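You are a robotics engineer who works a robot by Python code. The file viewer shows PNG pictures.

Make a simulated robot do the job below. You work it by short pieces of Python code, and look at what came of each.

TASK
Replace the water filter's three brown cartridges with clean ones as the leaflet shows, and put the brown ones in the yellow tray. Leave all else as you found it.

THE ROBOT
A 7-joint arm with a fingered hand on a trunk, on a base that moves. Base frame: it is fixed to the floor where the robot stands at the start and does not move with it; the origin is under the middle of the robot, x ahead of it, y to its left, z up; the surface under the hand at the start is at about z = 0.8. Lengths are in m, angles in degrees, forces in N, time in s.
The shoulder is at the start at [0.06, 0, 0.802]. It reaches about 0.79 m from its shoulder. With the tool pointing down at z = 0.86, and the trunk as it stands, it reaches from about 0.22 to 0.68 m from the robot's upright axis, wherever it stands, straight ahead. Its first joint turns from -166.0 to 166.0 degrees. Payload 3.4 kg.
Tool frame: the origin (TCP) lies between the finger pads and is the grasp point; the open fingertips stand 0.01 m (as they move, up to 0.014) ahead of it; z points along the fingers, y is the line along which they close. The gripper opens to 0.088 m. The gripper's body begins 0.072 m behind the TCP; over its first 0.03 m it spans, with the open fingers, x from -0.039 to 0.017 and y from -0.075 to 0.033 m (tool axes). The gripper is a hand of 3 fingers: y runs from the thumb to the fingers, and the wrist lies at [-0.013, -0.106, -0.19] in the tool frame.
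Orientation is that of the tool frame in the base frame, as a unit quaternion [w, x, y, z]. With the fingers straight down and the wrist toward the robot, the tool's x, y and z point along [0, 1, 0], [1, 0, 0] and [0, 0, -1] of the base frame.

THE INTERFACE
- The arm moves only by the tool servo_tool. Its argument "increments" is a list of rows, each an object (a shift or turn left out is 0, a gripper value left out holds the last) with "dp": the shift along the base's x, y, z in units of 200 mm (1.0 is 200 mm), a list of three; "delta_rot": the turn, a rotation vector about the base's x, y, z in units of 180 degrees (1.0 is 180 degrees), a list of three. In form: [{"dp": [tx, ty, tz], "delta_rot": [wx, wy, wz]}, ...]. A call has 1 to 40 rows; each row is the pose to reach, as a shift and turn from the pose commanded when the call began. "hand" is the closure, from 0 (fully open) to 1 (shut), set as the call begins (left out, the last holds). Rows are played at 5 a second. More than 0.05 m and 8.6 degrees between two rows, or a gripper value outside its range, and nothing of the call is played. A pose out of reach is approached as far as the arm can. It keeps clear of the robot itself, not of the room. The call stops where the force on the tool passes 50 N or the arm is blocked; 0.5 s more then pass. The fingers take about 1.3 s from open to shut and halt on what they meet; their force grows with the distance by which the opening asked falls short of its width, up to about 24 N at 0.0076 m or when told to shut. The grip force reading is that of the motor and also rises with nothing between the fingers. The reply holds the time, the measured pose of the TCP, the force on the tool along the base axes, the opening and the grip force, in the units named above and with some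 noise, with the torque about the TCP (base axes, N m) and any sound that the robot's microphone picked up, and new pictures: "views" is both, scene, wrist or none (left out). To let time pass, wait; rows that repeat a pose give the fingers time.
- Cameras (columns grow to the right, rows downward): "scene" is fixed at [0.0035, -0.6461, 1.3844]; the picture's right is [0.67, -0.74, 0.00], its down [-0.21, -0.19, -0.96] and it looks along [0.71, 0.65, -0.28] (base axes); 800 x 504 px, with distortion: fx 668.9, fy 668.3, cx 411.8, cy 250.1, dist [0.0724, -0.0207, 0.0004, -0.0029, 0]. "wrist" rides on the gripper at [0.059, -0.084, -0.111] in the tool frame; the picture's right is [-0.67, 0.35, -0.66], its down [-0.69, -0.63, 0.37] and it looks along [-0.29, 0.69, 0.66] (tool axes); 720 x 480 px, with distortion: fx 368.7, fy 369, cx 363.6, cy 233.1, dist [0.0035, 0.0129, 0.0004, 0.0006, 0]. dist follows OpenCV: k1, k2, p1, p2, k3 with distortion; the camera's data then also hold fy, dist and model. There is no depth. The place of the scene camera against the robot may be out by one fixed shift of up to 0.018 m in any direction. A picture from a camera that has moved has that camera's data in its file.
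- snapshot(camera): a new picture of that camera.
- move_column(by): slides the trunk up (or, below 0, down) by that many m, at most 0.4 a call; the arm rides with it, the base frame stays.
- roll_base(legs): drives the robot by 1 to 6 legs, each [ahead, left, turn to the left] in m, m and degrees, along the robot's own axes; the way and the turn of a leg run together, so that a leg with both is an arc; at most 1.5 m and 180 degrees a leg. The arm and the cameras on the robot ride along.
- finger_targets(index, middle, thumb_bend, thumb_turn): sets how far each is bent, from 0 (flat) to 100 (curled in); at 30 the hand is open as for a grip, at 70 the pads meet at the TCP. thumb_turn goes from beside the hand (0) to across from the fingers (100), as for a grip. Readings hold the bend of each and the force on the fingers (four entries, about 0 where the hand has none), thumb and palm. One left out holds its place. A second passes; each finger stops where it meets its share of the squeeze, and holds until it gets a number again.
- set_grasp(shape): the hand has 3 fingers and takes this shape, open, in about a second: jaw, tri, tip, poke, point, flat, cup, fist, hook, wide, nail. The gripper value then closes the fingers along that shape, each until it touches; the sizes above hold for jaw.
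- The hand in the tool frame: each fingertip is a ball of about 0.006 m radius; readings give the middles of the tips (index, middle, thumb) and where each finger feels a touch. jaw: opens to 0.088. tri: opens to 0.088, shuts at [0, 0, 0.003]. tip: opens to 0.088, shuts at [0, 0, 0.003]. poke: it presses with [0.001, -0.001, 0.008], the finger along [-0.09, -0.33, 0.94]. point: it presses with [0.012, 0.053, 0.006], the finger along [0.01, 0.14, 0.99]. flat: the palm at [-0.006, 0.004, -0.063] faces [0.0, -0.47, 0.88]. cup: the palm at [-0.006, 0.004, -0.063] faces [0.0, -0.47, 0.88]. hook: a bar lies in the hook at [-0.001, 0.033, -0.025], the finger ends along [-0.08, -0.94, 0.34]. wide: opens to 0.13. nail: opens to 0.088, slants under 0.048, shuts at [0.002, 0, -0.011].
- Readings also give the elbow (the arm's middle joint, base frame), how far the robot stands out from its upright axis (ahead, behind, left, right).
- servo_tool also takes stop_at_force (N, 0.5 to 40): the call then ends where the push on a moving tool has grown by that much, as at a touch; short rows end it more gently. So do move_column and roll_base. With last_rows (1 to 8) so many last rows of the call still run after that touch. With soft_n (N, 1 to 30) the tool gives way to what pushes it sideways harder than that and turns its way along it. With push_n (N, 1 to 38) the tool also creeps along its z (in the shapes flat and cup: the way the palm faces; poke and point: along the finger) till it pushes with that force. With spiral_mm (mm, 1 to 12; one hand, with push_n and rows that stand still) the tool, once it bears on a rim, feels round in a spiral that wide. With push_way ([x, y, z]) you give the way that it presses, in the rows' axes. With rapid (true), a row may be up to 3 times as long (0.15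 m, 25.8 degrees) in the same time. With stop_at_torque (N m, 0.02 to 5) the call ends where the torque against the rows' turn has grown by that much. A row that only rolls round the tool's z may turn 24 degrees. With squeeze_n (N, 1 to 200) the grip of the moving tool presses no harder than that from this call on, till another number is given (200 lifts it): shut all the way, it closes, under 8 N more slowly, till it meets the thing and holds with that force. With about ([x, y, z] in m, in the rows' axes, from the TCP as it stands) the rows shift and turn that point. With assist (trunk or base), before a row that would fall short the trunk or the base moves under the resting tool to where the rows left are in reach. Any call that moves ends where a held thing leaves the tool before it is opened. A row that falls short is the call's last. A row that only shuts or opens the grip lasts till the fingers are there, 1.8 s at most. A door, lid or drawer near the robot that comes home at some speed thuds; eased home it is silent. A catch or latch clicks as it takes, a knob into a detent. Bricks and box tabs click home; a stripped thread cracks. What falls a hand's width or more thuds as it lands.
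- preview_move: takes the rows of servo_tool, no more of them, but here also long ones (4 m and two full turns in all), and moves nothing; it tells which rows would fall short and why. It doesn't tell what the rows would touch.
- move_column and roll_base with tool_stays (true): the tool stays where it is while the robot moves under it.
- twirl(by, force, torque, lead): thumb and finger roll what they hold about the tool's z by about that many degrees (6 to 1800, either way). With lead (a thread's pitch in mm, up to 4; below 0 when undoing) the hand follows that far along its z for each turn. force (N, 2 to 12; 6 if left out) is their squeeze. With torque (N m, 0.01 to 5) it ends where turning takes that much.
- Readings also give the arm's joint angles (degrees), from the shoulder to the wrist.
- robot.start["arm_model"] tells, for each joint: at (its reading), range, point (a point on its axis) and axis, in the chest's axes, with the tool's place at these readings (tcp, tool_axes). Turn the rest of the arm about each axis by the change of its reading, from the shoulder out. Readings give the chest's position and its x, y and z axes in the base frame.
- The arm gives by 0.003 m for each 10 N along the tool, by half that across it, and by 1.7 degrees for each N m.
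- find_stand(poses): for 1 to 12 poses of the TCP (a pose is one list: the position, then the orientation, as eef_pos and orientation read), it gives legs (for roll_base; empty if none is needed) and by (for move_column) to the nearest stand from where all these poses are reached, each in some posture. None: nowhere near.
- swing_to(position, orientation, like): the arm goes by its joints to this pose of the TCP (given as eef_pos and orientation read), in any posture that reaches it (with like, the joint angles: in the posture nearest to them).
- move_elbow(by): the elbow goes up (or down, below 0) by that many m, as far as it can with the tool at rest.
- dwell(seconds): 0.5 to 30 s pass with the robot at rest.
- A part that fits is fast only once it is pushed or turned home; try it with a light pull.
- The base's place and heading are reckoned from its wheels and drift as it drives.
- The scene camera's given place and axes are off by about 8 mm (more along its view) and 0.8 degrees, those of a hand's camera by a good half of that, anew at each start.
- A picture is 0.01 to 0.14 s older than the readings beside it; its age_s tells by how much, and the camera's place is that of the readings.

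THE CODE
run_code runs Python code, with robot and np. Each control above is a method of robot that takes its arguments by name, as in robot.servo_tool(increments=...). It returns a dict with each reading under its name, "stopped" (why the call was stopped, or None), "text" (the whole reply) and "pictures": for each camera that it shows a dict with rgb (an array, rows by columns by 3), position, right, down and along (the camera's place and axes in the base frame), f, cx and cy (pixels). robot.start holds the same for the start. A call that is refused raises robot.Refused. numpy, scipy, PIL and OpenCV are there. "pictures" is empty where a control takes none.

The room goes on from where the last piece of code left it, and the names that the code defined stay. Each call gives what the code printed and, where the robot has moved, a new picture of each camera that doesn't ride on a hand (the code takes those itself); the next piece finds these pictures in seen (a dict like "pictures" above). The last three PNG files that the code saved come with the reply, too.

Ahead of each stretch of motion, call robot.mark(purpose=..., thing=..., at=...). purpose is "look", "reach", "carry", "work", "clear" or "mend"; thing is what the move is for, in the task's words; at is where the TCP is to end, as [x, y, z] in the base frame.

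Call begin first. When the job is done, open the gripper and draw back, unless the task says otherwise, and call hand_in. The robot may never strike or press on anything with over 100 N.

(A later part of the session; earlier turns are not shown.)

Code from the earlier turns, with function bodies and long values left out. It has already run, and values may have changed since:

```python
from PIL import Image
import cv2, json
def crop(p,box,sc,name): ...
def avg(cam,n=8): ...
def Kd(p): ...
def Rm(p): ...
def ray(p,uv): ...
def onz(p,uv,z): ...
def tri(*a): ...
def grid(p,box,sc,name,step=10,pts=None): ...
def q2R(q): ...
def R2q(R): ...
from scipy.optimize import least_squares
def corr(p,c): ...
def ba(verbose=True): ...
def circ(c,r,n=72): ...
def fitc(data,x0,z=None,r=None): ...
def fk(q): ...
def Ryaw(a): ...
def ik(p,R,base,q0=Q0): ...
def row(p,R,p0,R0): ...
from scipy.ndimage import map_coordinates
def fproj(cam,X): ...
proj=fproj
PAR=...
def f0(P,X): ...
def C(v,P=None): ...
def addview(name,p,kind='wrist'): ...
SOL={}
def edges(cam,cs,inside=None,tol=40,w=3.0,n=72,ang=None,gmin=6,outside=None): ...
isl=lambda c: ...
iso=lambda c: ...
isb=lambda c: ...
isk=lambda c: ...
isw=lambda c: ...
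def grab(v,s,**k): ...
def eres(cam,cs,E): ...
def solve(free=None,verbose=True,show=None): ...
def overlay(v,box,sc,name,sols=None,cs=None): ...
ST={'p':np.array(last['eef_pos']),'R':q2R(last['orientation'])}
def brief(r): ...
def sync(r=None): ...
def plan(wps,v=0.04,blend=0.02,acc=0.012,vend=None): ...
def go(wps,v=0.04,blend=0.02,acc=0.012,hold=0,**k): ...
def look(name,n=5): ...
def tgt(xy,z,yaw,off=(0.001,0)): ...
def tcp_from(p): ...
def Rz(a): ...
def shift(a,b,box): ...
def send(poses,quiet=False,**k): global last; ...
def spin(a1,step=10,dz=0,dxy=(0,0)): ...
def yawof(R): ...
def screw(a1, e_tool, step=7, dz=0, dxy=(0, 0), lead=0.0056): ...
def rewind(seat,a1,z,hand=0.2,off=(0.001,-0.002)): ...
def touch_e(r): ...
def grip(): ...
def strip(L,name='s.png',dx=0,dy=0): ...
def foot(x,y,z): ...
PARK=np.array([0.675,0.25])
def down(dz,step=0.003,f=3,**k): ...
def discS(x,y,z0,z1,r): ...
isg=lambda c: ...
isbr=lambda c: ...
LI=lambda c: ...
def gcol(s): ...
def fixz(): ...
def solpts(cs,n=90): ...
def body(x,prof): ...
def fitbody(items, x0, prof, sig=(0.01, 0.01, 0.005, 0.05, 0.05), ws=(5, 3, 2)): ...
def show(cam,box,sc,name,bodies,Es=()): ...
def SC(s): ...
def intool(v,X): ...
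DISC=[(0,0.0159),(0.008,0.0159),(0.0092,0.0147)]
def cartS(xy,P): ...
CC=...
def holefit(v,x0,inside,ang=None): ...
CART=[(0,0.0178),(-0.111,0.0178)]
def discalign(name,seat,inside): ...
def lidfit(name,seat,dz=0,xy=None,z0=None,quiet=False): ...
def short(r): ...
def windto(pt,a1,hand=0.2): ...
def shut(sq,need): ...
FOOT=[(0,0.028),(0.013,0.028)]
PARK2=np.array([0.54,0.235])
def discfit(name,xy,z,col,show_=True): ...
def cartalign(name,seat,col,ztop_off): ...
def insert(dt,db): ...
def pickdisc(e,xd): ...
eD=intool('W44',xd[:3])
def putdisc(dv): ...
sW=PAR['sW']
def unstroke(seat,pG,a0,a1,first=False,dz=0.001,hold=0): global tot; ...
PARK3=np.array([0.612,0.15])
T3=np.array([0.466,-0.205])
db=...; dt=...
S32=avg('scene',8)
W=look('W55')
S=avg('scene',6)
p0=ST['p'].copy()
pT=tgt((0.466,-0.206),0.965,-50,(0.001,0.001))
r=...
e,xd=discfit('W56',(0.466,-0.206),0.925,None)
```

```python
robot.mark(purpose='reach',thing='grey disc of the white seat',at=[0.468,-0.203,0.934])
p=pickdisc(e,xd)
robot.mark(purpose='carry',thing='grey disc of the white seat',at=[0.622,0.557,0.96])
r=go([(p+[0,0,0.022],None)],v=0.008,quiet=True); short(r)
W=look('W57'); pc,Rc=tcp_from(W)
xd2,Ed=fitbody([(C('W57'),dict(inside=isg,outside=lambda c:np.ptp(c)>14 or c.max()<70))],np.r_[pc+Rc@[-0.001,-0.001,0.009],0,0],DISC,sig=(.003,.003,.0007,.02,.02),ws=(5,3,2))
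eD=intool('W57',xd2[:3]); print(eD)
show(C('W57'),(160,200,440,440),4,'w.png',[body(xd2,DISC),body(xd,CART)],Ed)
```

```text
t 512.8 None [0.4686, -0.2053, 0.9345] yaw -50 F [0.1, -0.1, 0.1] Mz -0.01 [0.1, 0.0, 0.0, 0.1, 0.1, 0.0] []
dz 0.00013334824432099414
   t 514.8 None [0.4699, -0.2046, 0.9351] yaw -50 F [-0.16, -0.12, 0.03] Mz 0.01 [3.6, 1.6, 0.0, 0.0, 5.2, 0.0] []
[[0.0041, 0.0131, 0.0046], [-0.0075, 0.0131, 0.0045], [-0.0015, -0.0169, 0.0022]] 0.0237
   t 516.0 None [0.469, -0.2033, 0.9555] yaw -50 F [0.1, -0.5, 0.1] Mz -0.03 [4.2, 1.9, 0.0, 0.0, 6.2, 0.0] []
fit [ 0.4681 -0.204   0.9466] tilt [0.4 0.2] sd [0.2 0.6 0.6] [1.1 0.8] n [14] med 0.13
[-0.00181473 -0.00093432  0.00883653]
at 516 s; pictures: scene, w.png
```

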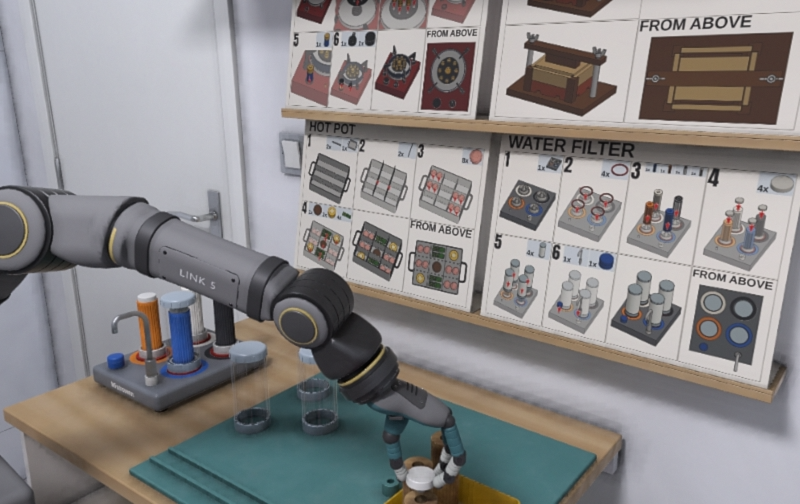

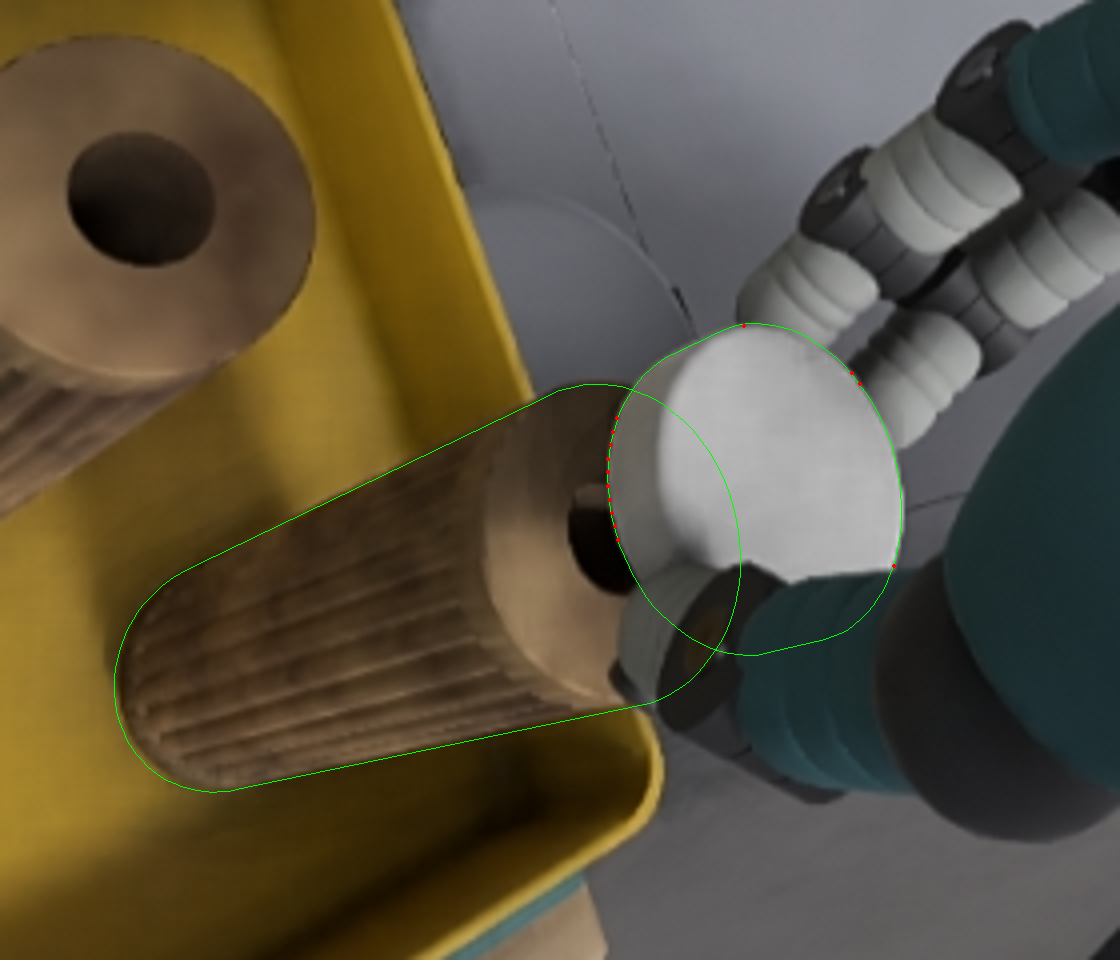

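```python
p0=ST['p'].copy(); pT=tgt(sW,0.985,48,-eD)
r=go([(p0+[0.005,0.015,0.075],-48,0.035),(np.r_[pT[:2]+[-0.005,-0.03],1.035],46,0.045),(pT+[0,0,0.02],48,0.025),(pT,48,0.012)],blend=0.025,hold=1)
dv=discalign('W58','W',CC['wht'])
```

```text
{'time_s': 521.3, 'stopped': None, 'eef_pos': [0.6224, 0.5589, 0.9825], 'ft_force': [-0.2, 0.1, 0.2], 'moment': [0.02, 0.0, -0.02], 'gripper_width': 0.0225, 'gripper_force': 7.8, 'finger forces': [4.8, 2.9, 0.0, 0.0, 6.8, 0.1], 'joint angles': [-11.0, 39.2, 15.7, 67.8, 9.1, 41.0, -32.0]} yaw 47.9 z [-0.003 -0.001 -1.   ]
   > touch: [[0.0045, 0.0132, 0.004], [-0.0072, 0.0131, 0.0038], [0.0003, -0.0175, 0.0031]]
   > joints allow a turn about the tool's z of: [90.0, -40.0]
fit [0.6204 0.5555 0.9515] tilt [-0.1  0.1] sd [0.3 0.  0.4] [0.5 0.2] n [62, 32] med 0.09
fit [0.6235 0.5541 0.9734] tilt [0.8 0.9] sd [0.3 0.1 0.3] [0.6 0.8] n [29] med 0.08
move [ -3.    1.5 -21.9]
at 521 s; pictures: scene, w.png, s.png
```

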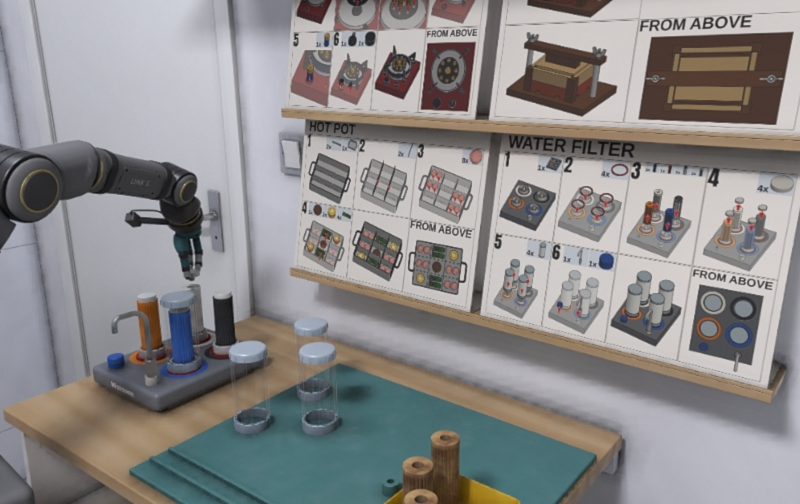

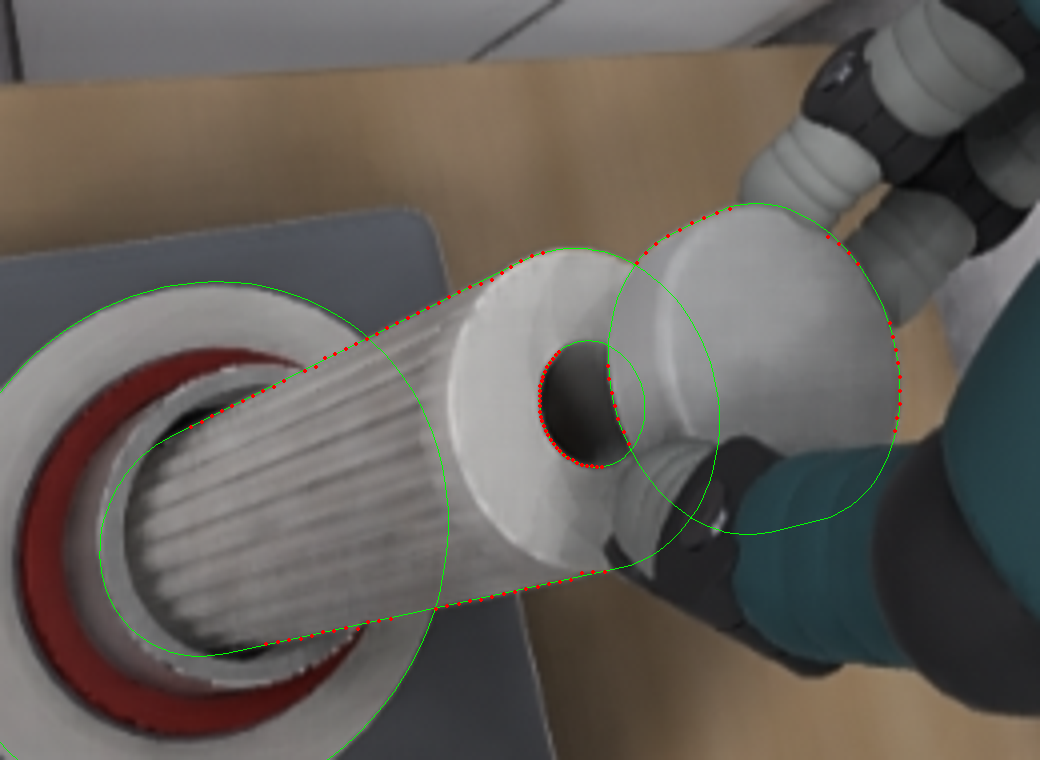

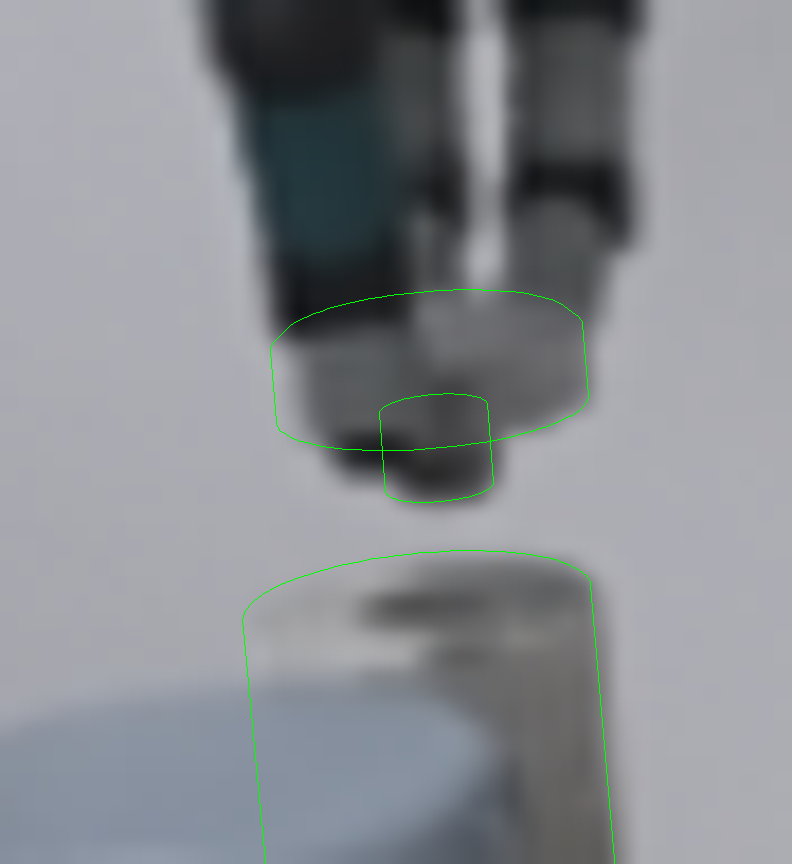

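```python
r=putdisc(dv)
W=look('W59',3); crop(W,(160,230,440,440),4,'w.png')
```

```text
t 523.8 stopped in row 8: the force on the tool changed by as much as was asked; the commanded pose now lies on the row's line, as far along as the tool got [0.6197, 0.5617, 0.9608] yaw 48 F [0.4, 0.6, 0.8] Mz 0.01 [5.0, 4.3, 0.0, 0.0, 7.2, 0.1] []
went 0.0242 of 0.021900264398673652
at 524 s; pictures: scene, w.png
```

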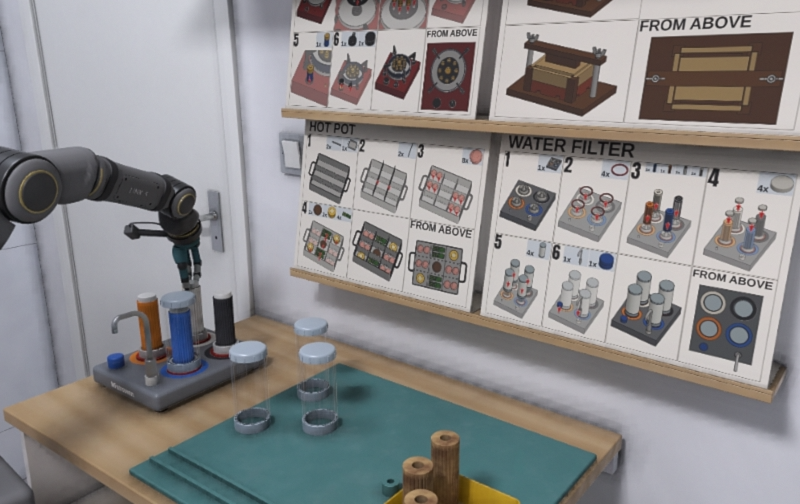

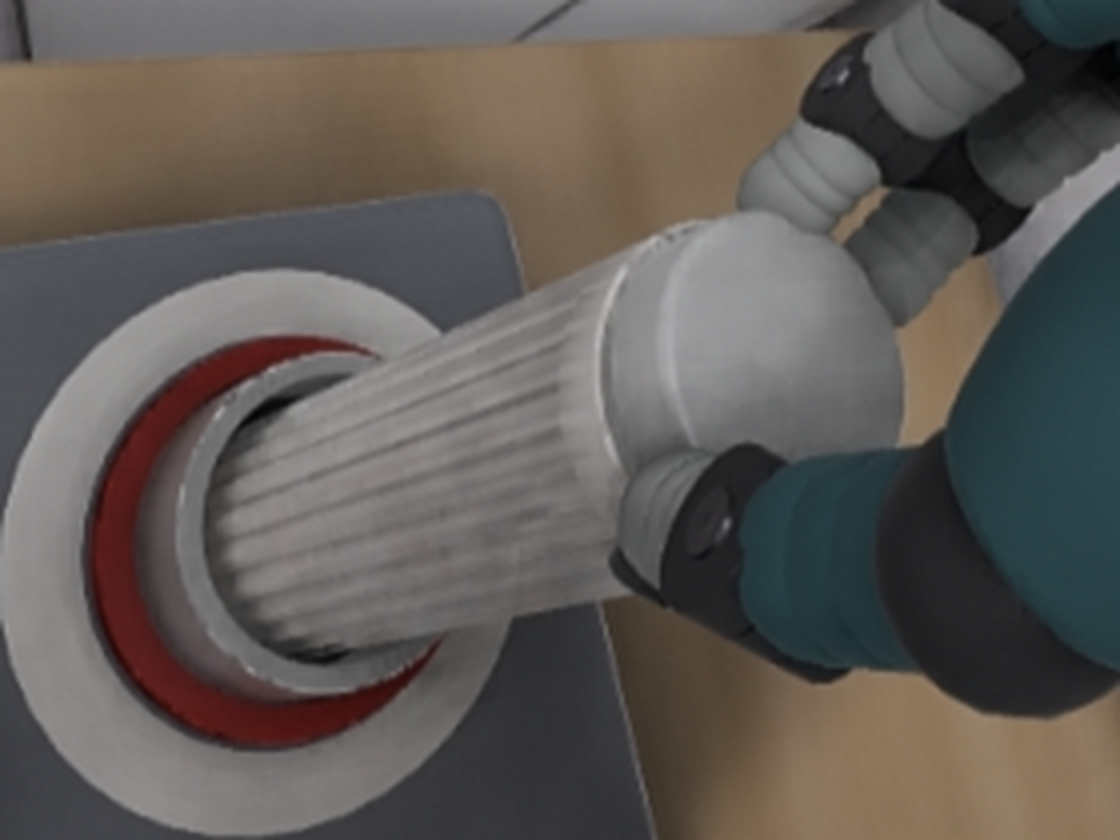

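```python
robot.mark(purpose='clear',thing='grey disc of the white seat',at=[0.62,0.56,1.02])
r=send([(ST['p'],ST['R'])]*2,hand=0.3,squeeze_n=200,quiet=True); short(r)
p0=ST['p'].copy()
pT=tgt((0.614,0.151),0.972,0,(0.001,0.0))
robot.mark(purpose='reach',thing='clear housing of the white seat',at=[0.614,0.152,0.931])
r=go([(p0+[0,0,0.03],48,0.02),(p0+[0,-0.012,0.065],46,0.035),(np.r_[pT[:2]+[0.0,0.03],1.015],2,0.045),(pT+[0,0,0.015],0,0.025),(pT,0,0.02)],blend=0.02,hold=1,hand=0.2)
e,x=lidfit('W60','W',xy=(0.614,0.151),z0=0.945)
S=avg('scene',8); crop(S,(90,260,350,440),5,'s.png')
```

```text
t 525.3 None [0.6175, 0.5589, 0.9618] yaw 48 F [-0.08, -0.13, 0.6] Mz 0.0 [0.1, 0.1, 0.1, 0.0, 0.1, 0.0] []
{'time_s': 528.8, 'stopped': None, 'eef_pos': [0.6162, 0.1526, 0.9752], 'ft_force': [-0.2, 0.0, -0.2], 'moment': [0.01, -0.05, 0.0], 'gripper_width': 0.0701, 'gripper_force': 0.0, 'finger forces': [0.0, 0.1, 0.1, 0.0, 0.0, 0.0], 'joint angles': [20.4, 24.9, -0.4, 90.4, 23.9, 31.4, -37.3]} yaw 0.5 z [ 0.003 -0.003 -1.   ]
   > joints allow a turn about the tool's z of: [120.0, -70.0]
fit [0.6134 0.1505 0.9431] tilt [0. 0.] sd [0.5 0.4 1.5] [0.3 0.3] n [26] med 0.19
lid in tool [-0.0019 -0.0035  0.0304]
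at 529 s; pictures: scene, w.png, s.png
```

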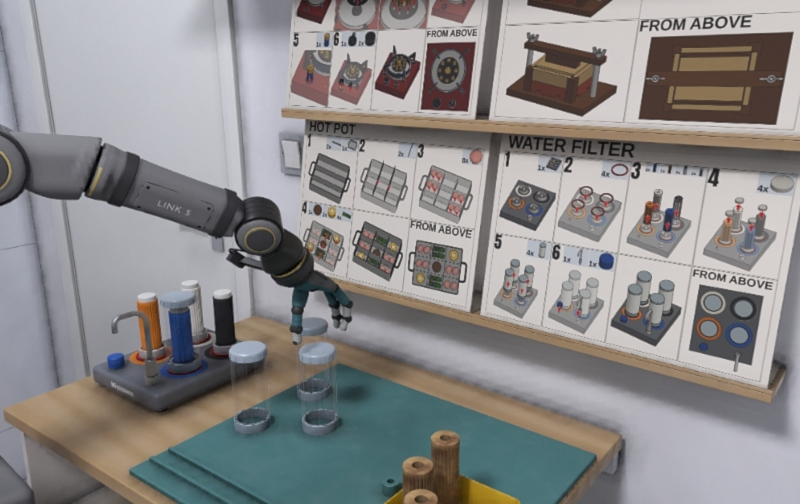

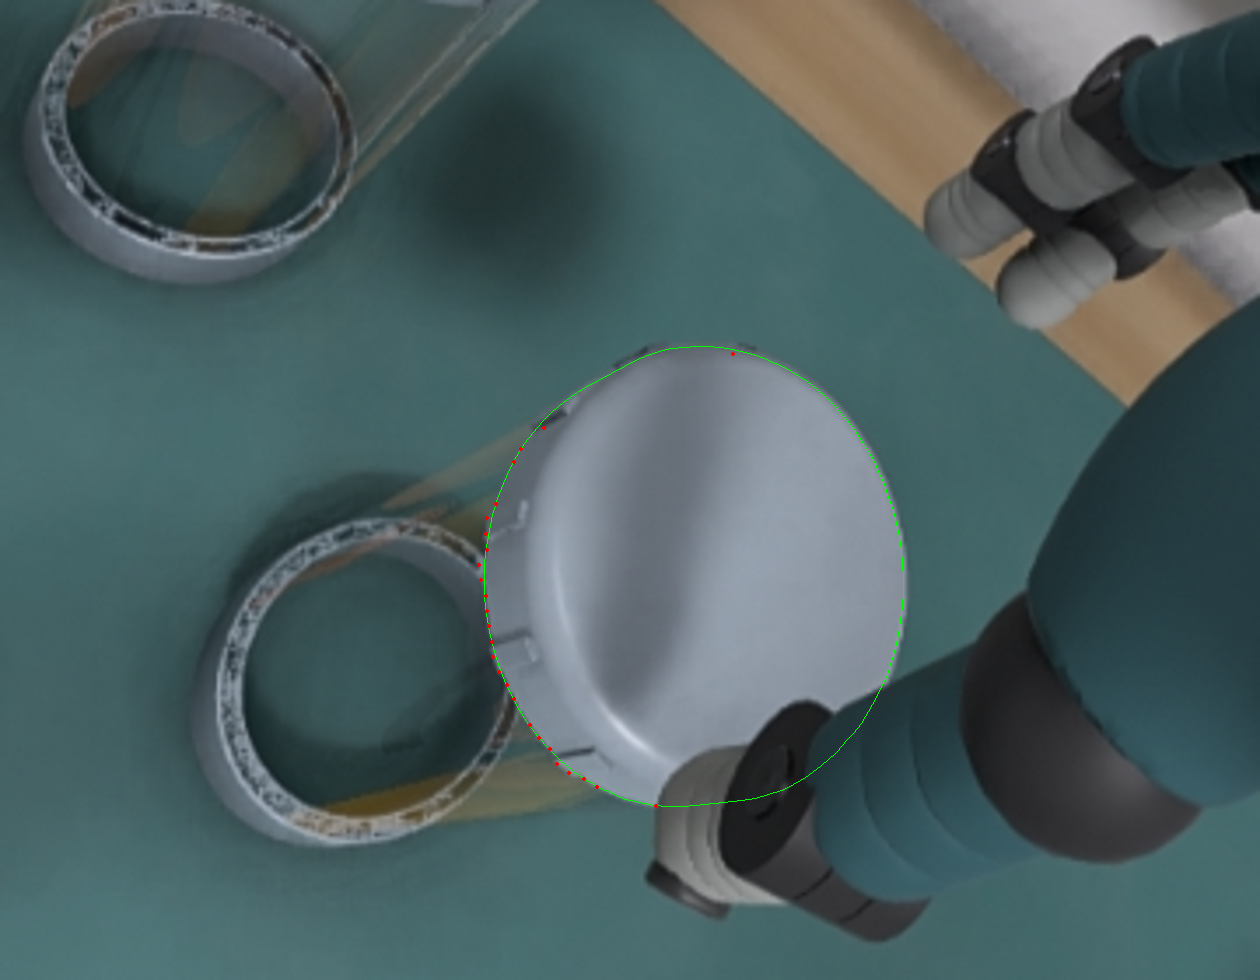

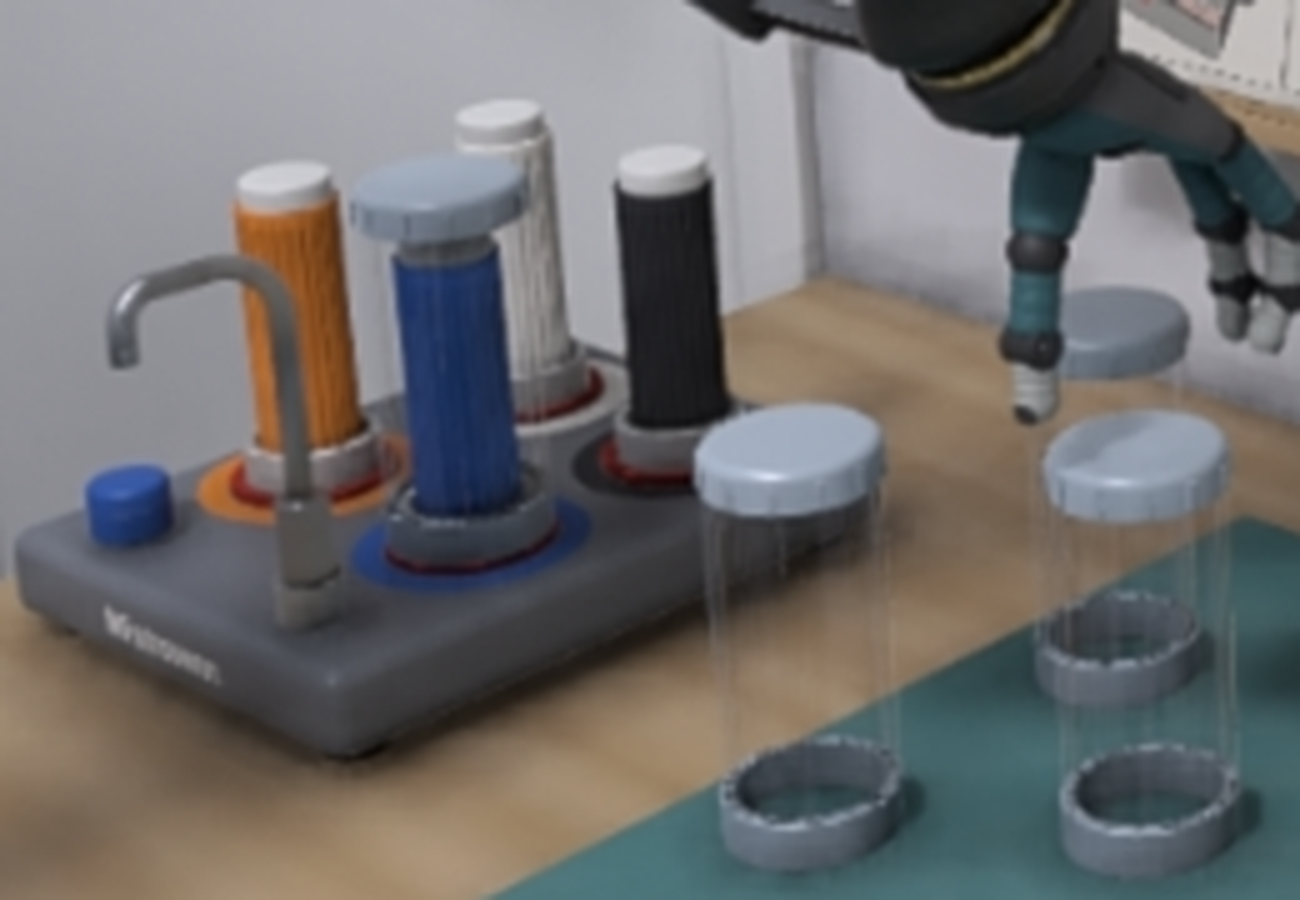

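```python
hL=PAR['lid'][1]-PAR['lid'][0]; rL=PAR['lid'][2]
LID=[(-hL,rL),(-0.003,rL),(-0.0009,rL-0.0009),(0,rL-0.003)]
FT=[(-0.136,0.028),(-0.123,0.028)]
isgreen=lambda c:(c[1]>c[0]+15)
def parkfit(name,xy,new=True):
    if new: look(name,4)
    x,E=fitbody([(C(name),dict(inside=lambda c:c[2]>c[0] and c[1]<c[0]+22,outside=isgreen,n=100)),(C(name),dict(inside=lambda c:c[1]<c[0]+22,outside=isgreen,n=70),FT)],[*xy,0.945,0,0],LID,sig=(.005,.005,.002,.003,.003),ws=(6,3,2))
    show(C(name),(100,180,460,460),3.5,'w.png',[body(x,LID),body(x,FT)],E)
    e=intool(name,x[:3]); print('lid in tool',e.round(4)); return e,x
e,x=parkfit('W60',(0.614,0.151),False)
```

```text
fit [0.613  0.1507 0.944 ] tilt [-0.7  0.1] sd [0.1 0.1 0.2] [0.1 0.1] n [54, 19] med 0.25
lid in tool [-0.0017 -0.0039  0.0295]
at 529 s; pictures: w.png
```

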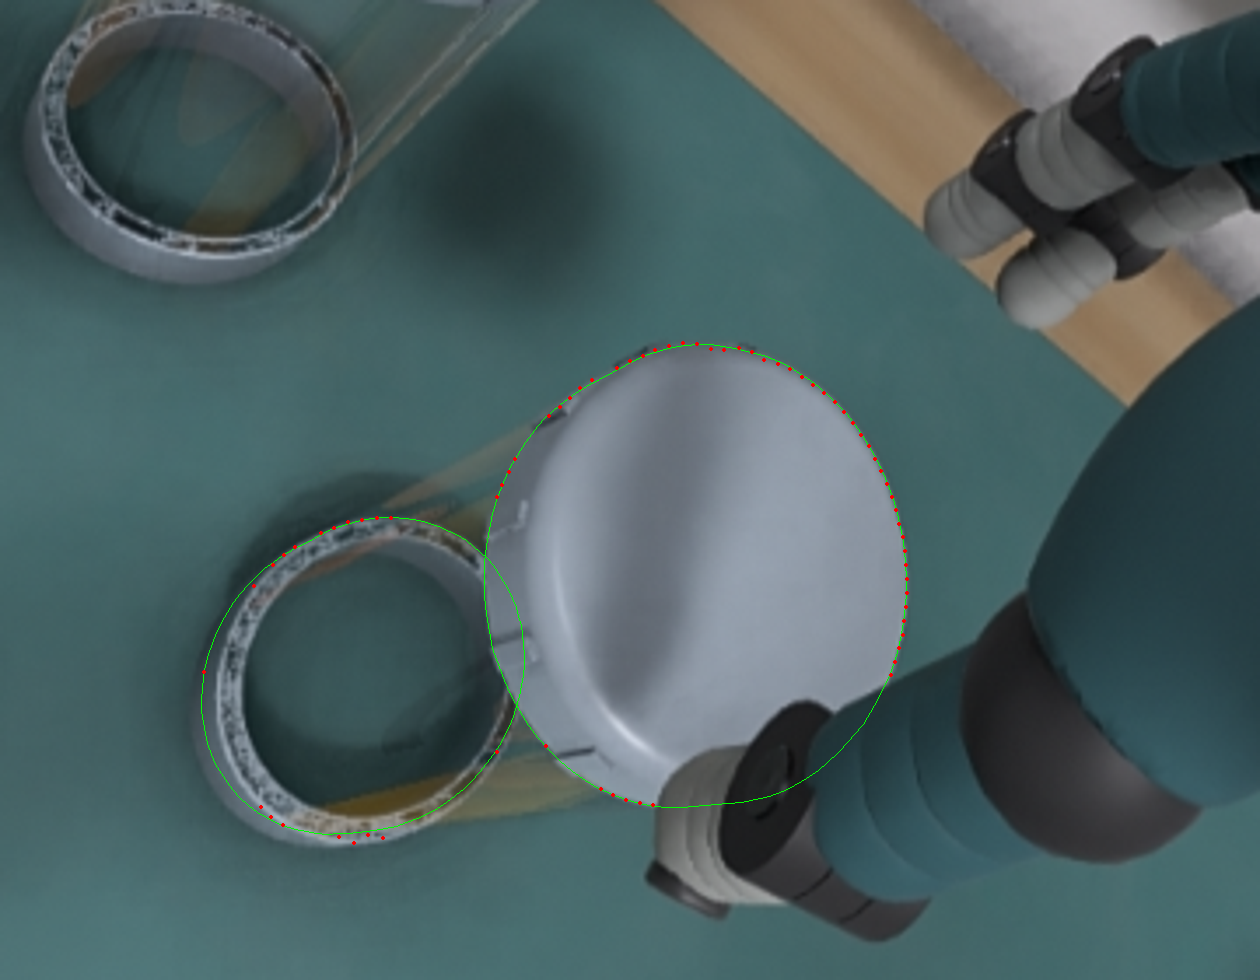

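```python
pG=ST['p']+ST['R']@(e-np.array([-0.001,-0.0005,-0.0145]))
pG[2]=0.9295
r=go([(np.r_[pG[:2],0.96],None),(pG,None)],v=0.018,blend=0.008,quiet=True); short(r)
def lidonly(name,xy,z0,show_=True):
    look(name,3)
    x,E=fitbody([(C(name),dict(inside=lambda c:c[2]>c[0]+4 and c[1]<c[0]+22 and c.max()>70,outside=lambda c:(c[1]>c[0]+12 and c[1]>=c[2]-3) or c[2]<c[0],n=100))],[*xy,z0,0,0],LID,sig=(.005,.005,.001,.003,.003),ws=(6,3,2))
    if show_: show(C(name),(100,150,470,460),3.3,'w.png',[body(x,LID),body(x,FT)],E)
    e=intool(name,x[:3]); print('lid in tool',e.round(4)); return e,x
e,x=lidonly('W61',x[:2],0.9445)
```

```text
t 530.1 None [0.6133, 0.1522, 0.9286] yaw 0 F [0.5, -0.1, 0.0] Mz -0.01 [0.0, 0.0, 0.0, 0.0, 0.0, 0.0] []
fit [0.612  0.1516 0.9451] tilt [-0.  0.] sd [0.2 0.1 0.3] [0.2 0.2] n [38] med 0.1
lid in tool [-0.0015 -0.0014 -0.0168]
at 530 s; pictures: scene, w.png
```

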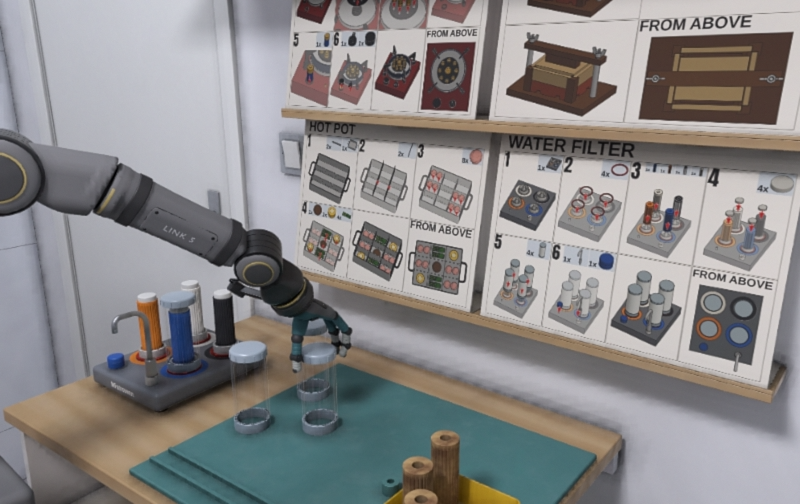

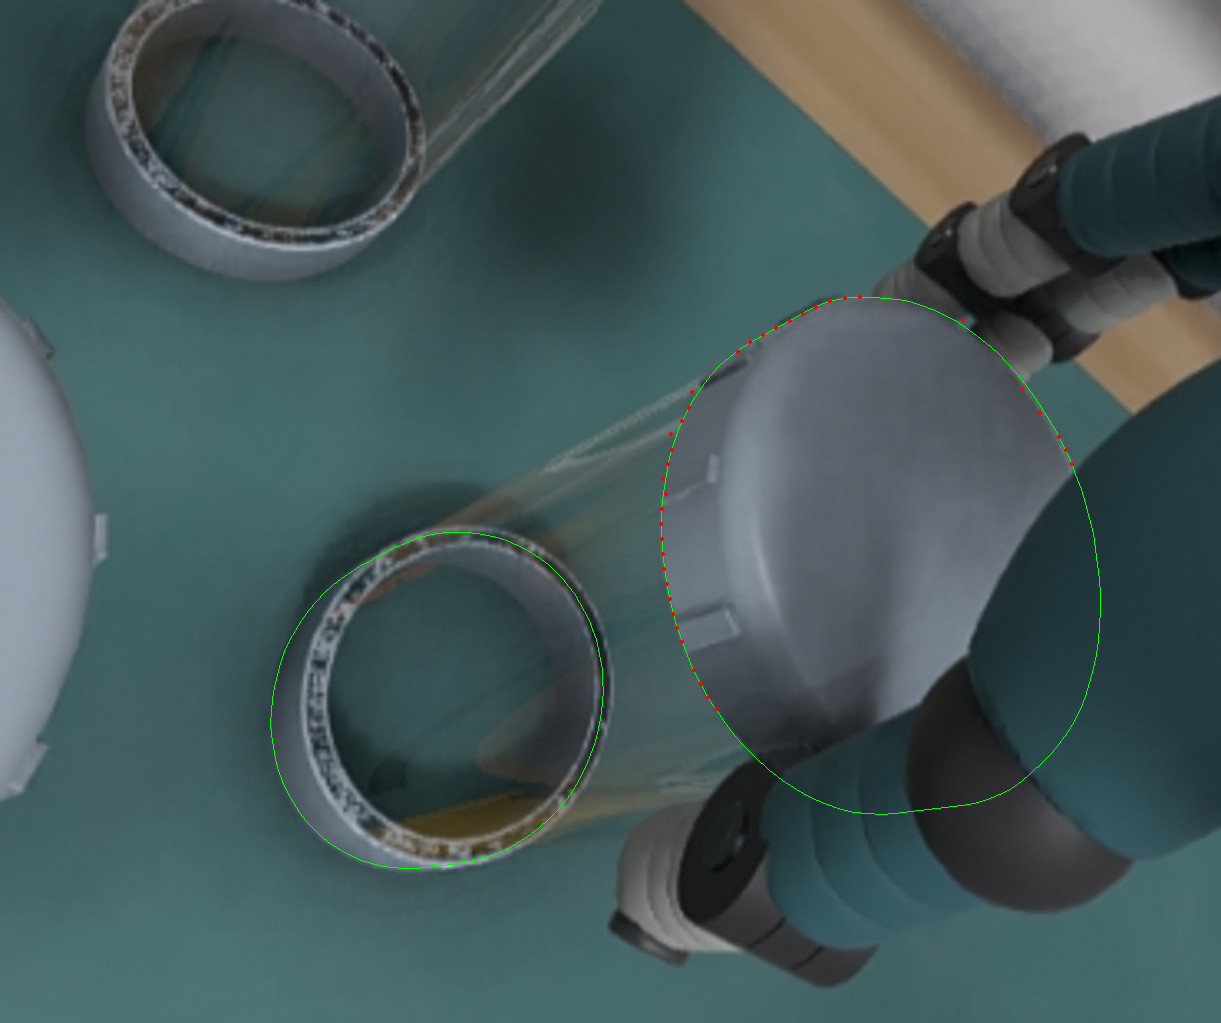

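```python
xpark=x.copy()
pG=ST['p']+ST['R']@np.array([0,-0.0008,-0.001])
r=send([(pG,ST['R'])]*2,hand=1.0,squeeze_n=200,quiet=True)
if sum(r['finger forces'][:2])<14: r=send([(pG,ST['R'])]*2,quiet=True)
short(r); print(r['touch'],r['gripper_width'])
e,x=lidonly('W62',x[:2],0.9445)
```

```text
t 531.9 None [0.6107, 0.153, 0.9301] yaw 0 F [-0.36, -0.02, 0.17] Mz 0.0 [15.1, 8.0, 0.1, 0.0, 23.8, 0.1] []
[[0.005, 0.0274, 0.0032], [-0.0083, 0.0268, 0.0028], [0.0007, -0.0262, 0.0015]] 0.0441
fit [0.6143 0.1507 0.9449] tilt [-0.  0.] sd [0.3 0.1 0.4] [0.2 0.2] n [39] med 0.15
lid in tool [-0.0014  0.0023 -0.0147]
at 532 s; pictures: scene, w.png
```

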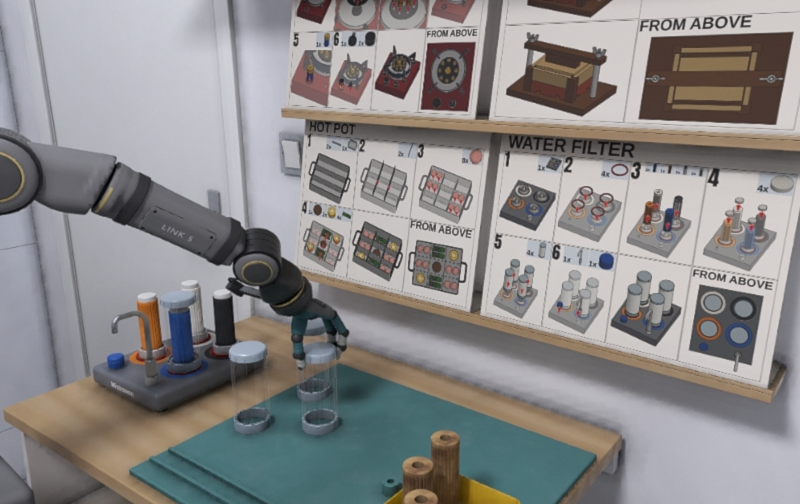

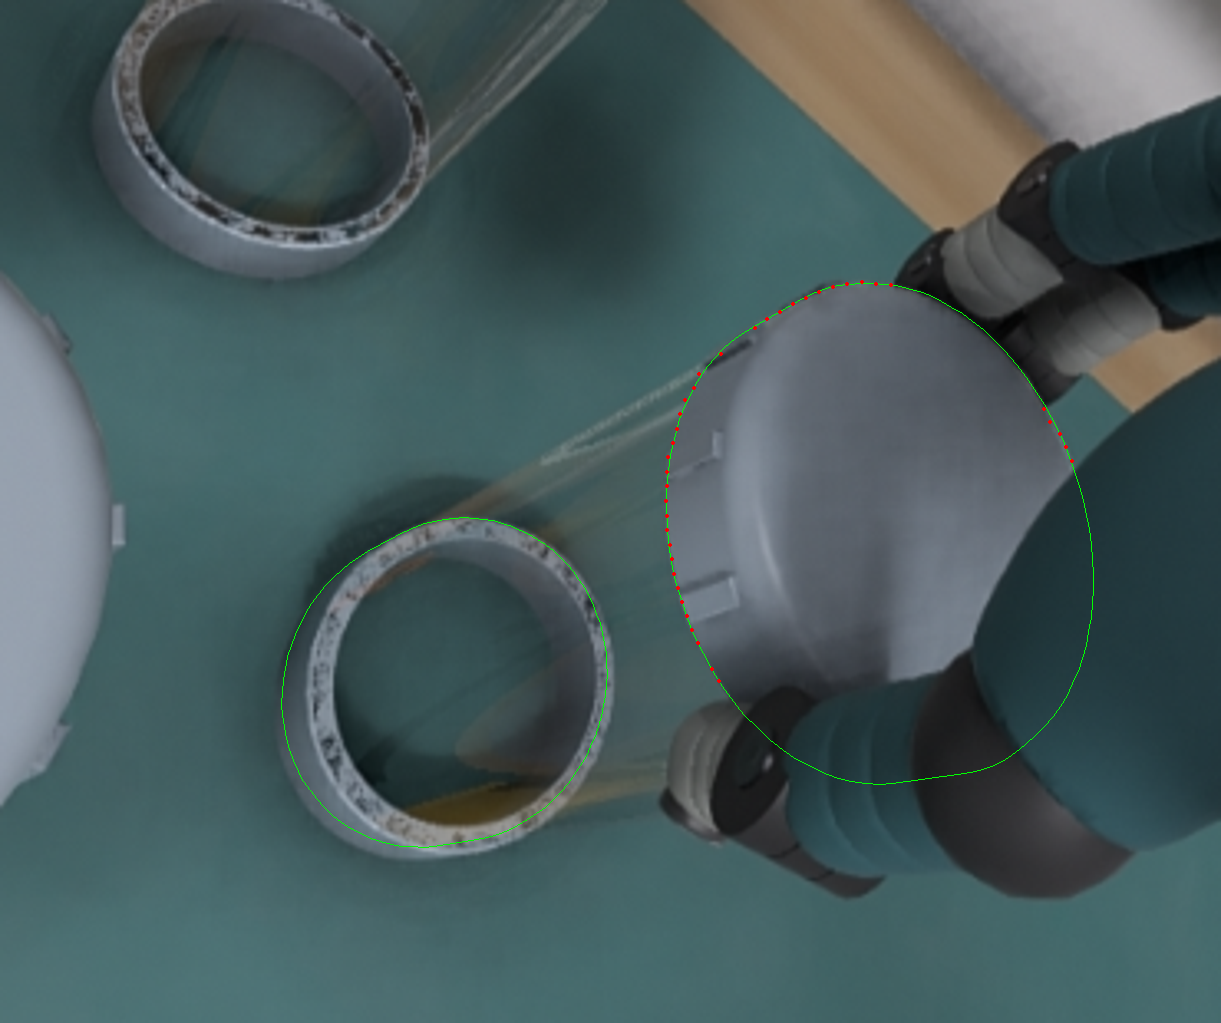

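```python
def circ_edges(cam,c,r,arcs,w=3,n=90,gmin=5,**k):
    return edges(cam,body(np.r_[c,0,0],[(0,r)]),w=w,n=n,ang=arcs,gmin=gmin,**k)
cam=C('W61')
q=np.array([xpark[0],xpark[1],0.8092,0.0140,0.0285,0.0242])
def circs(q): 
    return [(np.r_[q[:2],q[2]],q[4],[(110,200)]),(np.r_[q[:2],q[2]+q[3]],q[4],[(-90,60)]),(np.r_[q[:2],q[2]],q[5],[(-70,30)]),(np.r_[q[:2],q[2]+q[3]],q[5],[(90,220)])]
for w in (2.5,1.8,1.5):
    Es=[circ_edges(cam,c,r_,a,w=w) for c,r_,a in circs(q)]
    f=lambda q:np.r_[np.concatenate([eres(cam,body(np.r_[c,0,0],[(0,r_)]),E)/0.4 for (c,r_,a),E in zip(circs(q),Es) if len(E)]),(q[:2]-xpark[:2])/0.001,(q[2]-0.8092)/0.001]
    o=least_squares(f,q,loss='cauchy',x_scale=0.001); q=o.x
print(q.round(4),[len(E) for E in Es],xpark)
show(cam,(170,295,300,425),8,'w.png',[body(np.r_[c,0,0],[(0,r_)]) for c,r_,a in circs(q)],Es)
```

```text
[0.6128 0.1513 0.8095 0.0118 0.0291 0.0239] [21, 36, 13, 33] [ 6.11962454e-01  1.51649034e-01  9.45052484e-01 -3.31164933e-04
  2.38097184e-04]
at 532 s; pictures: w.png
```

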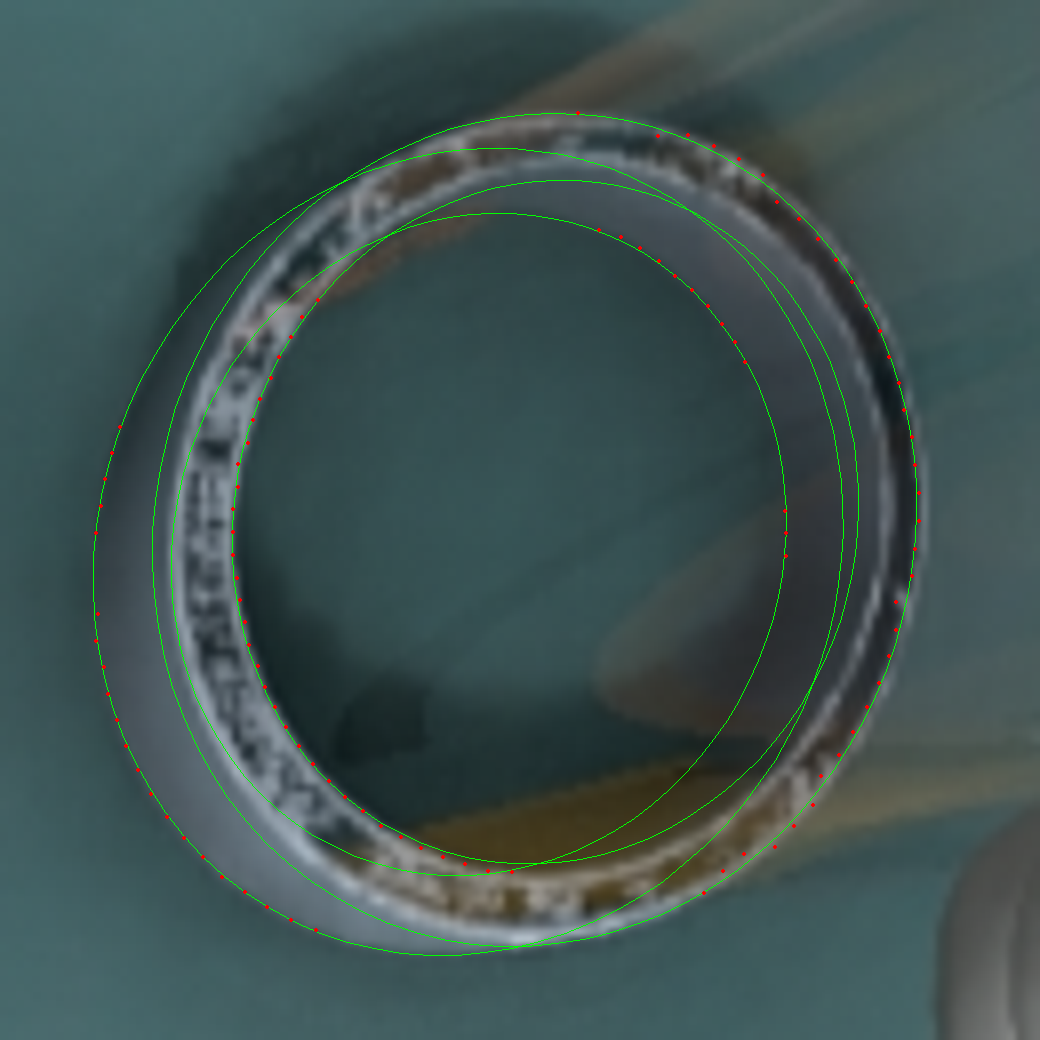

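```python
QF=q.copy()
def footfit(name,c0,zsig=0.0003,ws=(5,3,2,1.5),box=True,arcs=None,use=(0,1,2,3)):
    cam=C(name); c=np.array(c0,float)
    A=arcs or [[(110,200)],[(-90,60)],[(-70,30)],[(90,220)]]
    def cs(c): return [[(c,QF[4],A[0]),(c+[0,0,QF[3]],QF[4],A[1]),(c,QF[5],A[2]),(c+[0,0,QF[3]],QF[5],A[3])][i] for i in use]
    # coarse search on edge strength first
    img=cv2.GaussianBlur(cam['rgb'].astype(np.float32),(0,0),0.8)
    G=np.sqrt(sum(cv2.Sobel(img[...,k],cv2.CV_32F,1,0)**2+cv2.Sobel(img[...,k],cv2.CV_32F,0,1)**2 for k in range(3)))
    G=np.sqrt(G); th=np.linspace(0,2*np.pi,72,endpoint=False); pts=[]
    for cc,rr,a in cs(c):
        X=cc+rr*np.c_[np.cos(th),np.sin(th),0*th]; U=proj(cam,X); d=U-U.mean(0); an=np.degrees(np.arctan2(d[:,1],d[:,0]))
        pts.append(X[[any((t-a0)%360<=(a1-a0) for a0,a1 in a) for t in an]])
    pts=np.vstack(pts); best=(-1,None)
    for dx in np.arange(-0.006,0.0061,0.0004):
        for dy in np.arange(-0.006,0.0061,0.0004):
            U=proj(cam,pts+[dx,dy,0]); s=map_coordinates(G,[U[:,1],U[:,0]],order=1).mean()
            if s>best[0]: best=(s,np.array([dx,dy,0]))
    c=c+best[1]; c1=c.copy()
    for w in (1.8,1.5):
        Es=[circ_edges(cam,cc,r_,a,w=w) for cc,r_,a in cs(c)]
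        f=lambda c:np.r_[np.concatenate([eres(cam,body(np.r_[cc,0,0],[(0,r_)]),E)/0.4 for (cc,r_,a),E in zip(cs(c),Es) if len(E)]),(c[:2]-c1[:2])/0.003,(c[2]-c1[2])/zsig*3]
        c=least_squares(f,c,loss='cauchy',x_scale=0.001).x
    u,v=proj(cam,c[None]+[0,0,0.006])[0].astype(int)
    if box: show(cam,(u-70,v-70,u+70,v+70),7,'f.png',[body(np.r_[cc,0,0],[(0,r_)]) for cc,r_,a in cs(c)],Es)
    e=intool(name,c); print('foot',c.round(4),'in tool',e.round(4),[len(E) for E in Es]); return e,c
import cv2
robot.mark(purpose='carry',thing='clear housing of the white seat',at=[0.622,0.557,0.974])
r=go([(ST['p']+[0,0,0.03],None)],v=0.012,quiet=True); short(r)
eL,x=lidonly('W63',x[:2],r['eef_pos'][2]+0.0147)
eF,cF=footfit('W63',x[:3]-[0,0,0.1356])
```

```text
t 533.0 None [0.6119, 0.1513, 0.9615] yaw 0 F [0.3, -0.3, -0.9] Mz -0.01 [15.2, 8.2, 0.1, 0.0, 23.6, 0.1] []
fit [0.6142 0.1495 0.975 ] tilt [ 0. -0.] sd [0.3 0.1 0.4] [0.2 0.2] n [37] med 0.15
lid in tool [-0.0016  0.0023 -0.0146]
foot [0.6131 0.1492 0.8416] in tool [-0.0013  0.0011  0.1189] [23, 38, 25, 33]
at 533 s; pictures: scene, w.png, f.png
```

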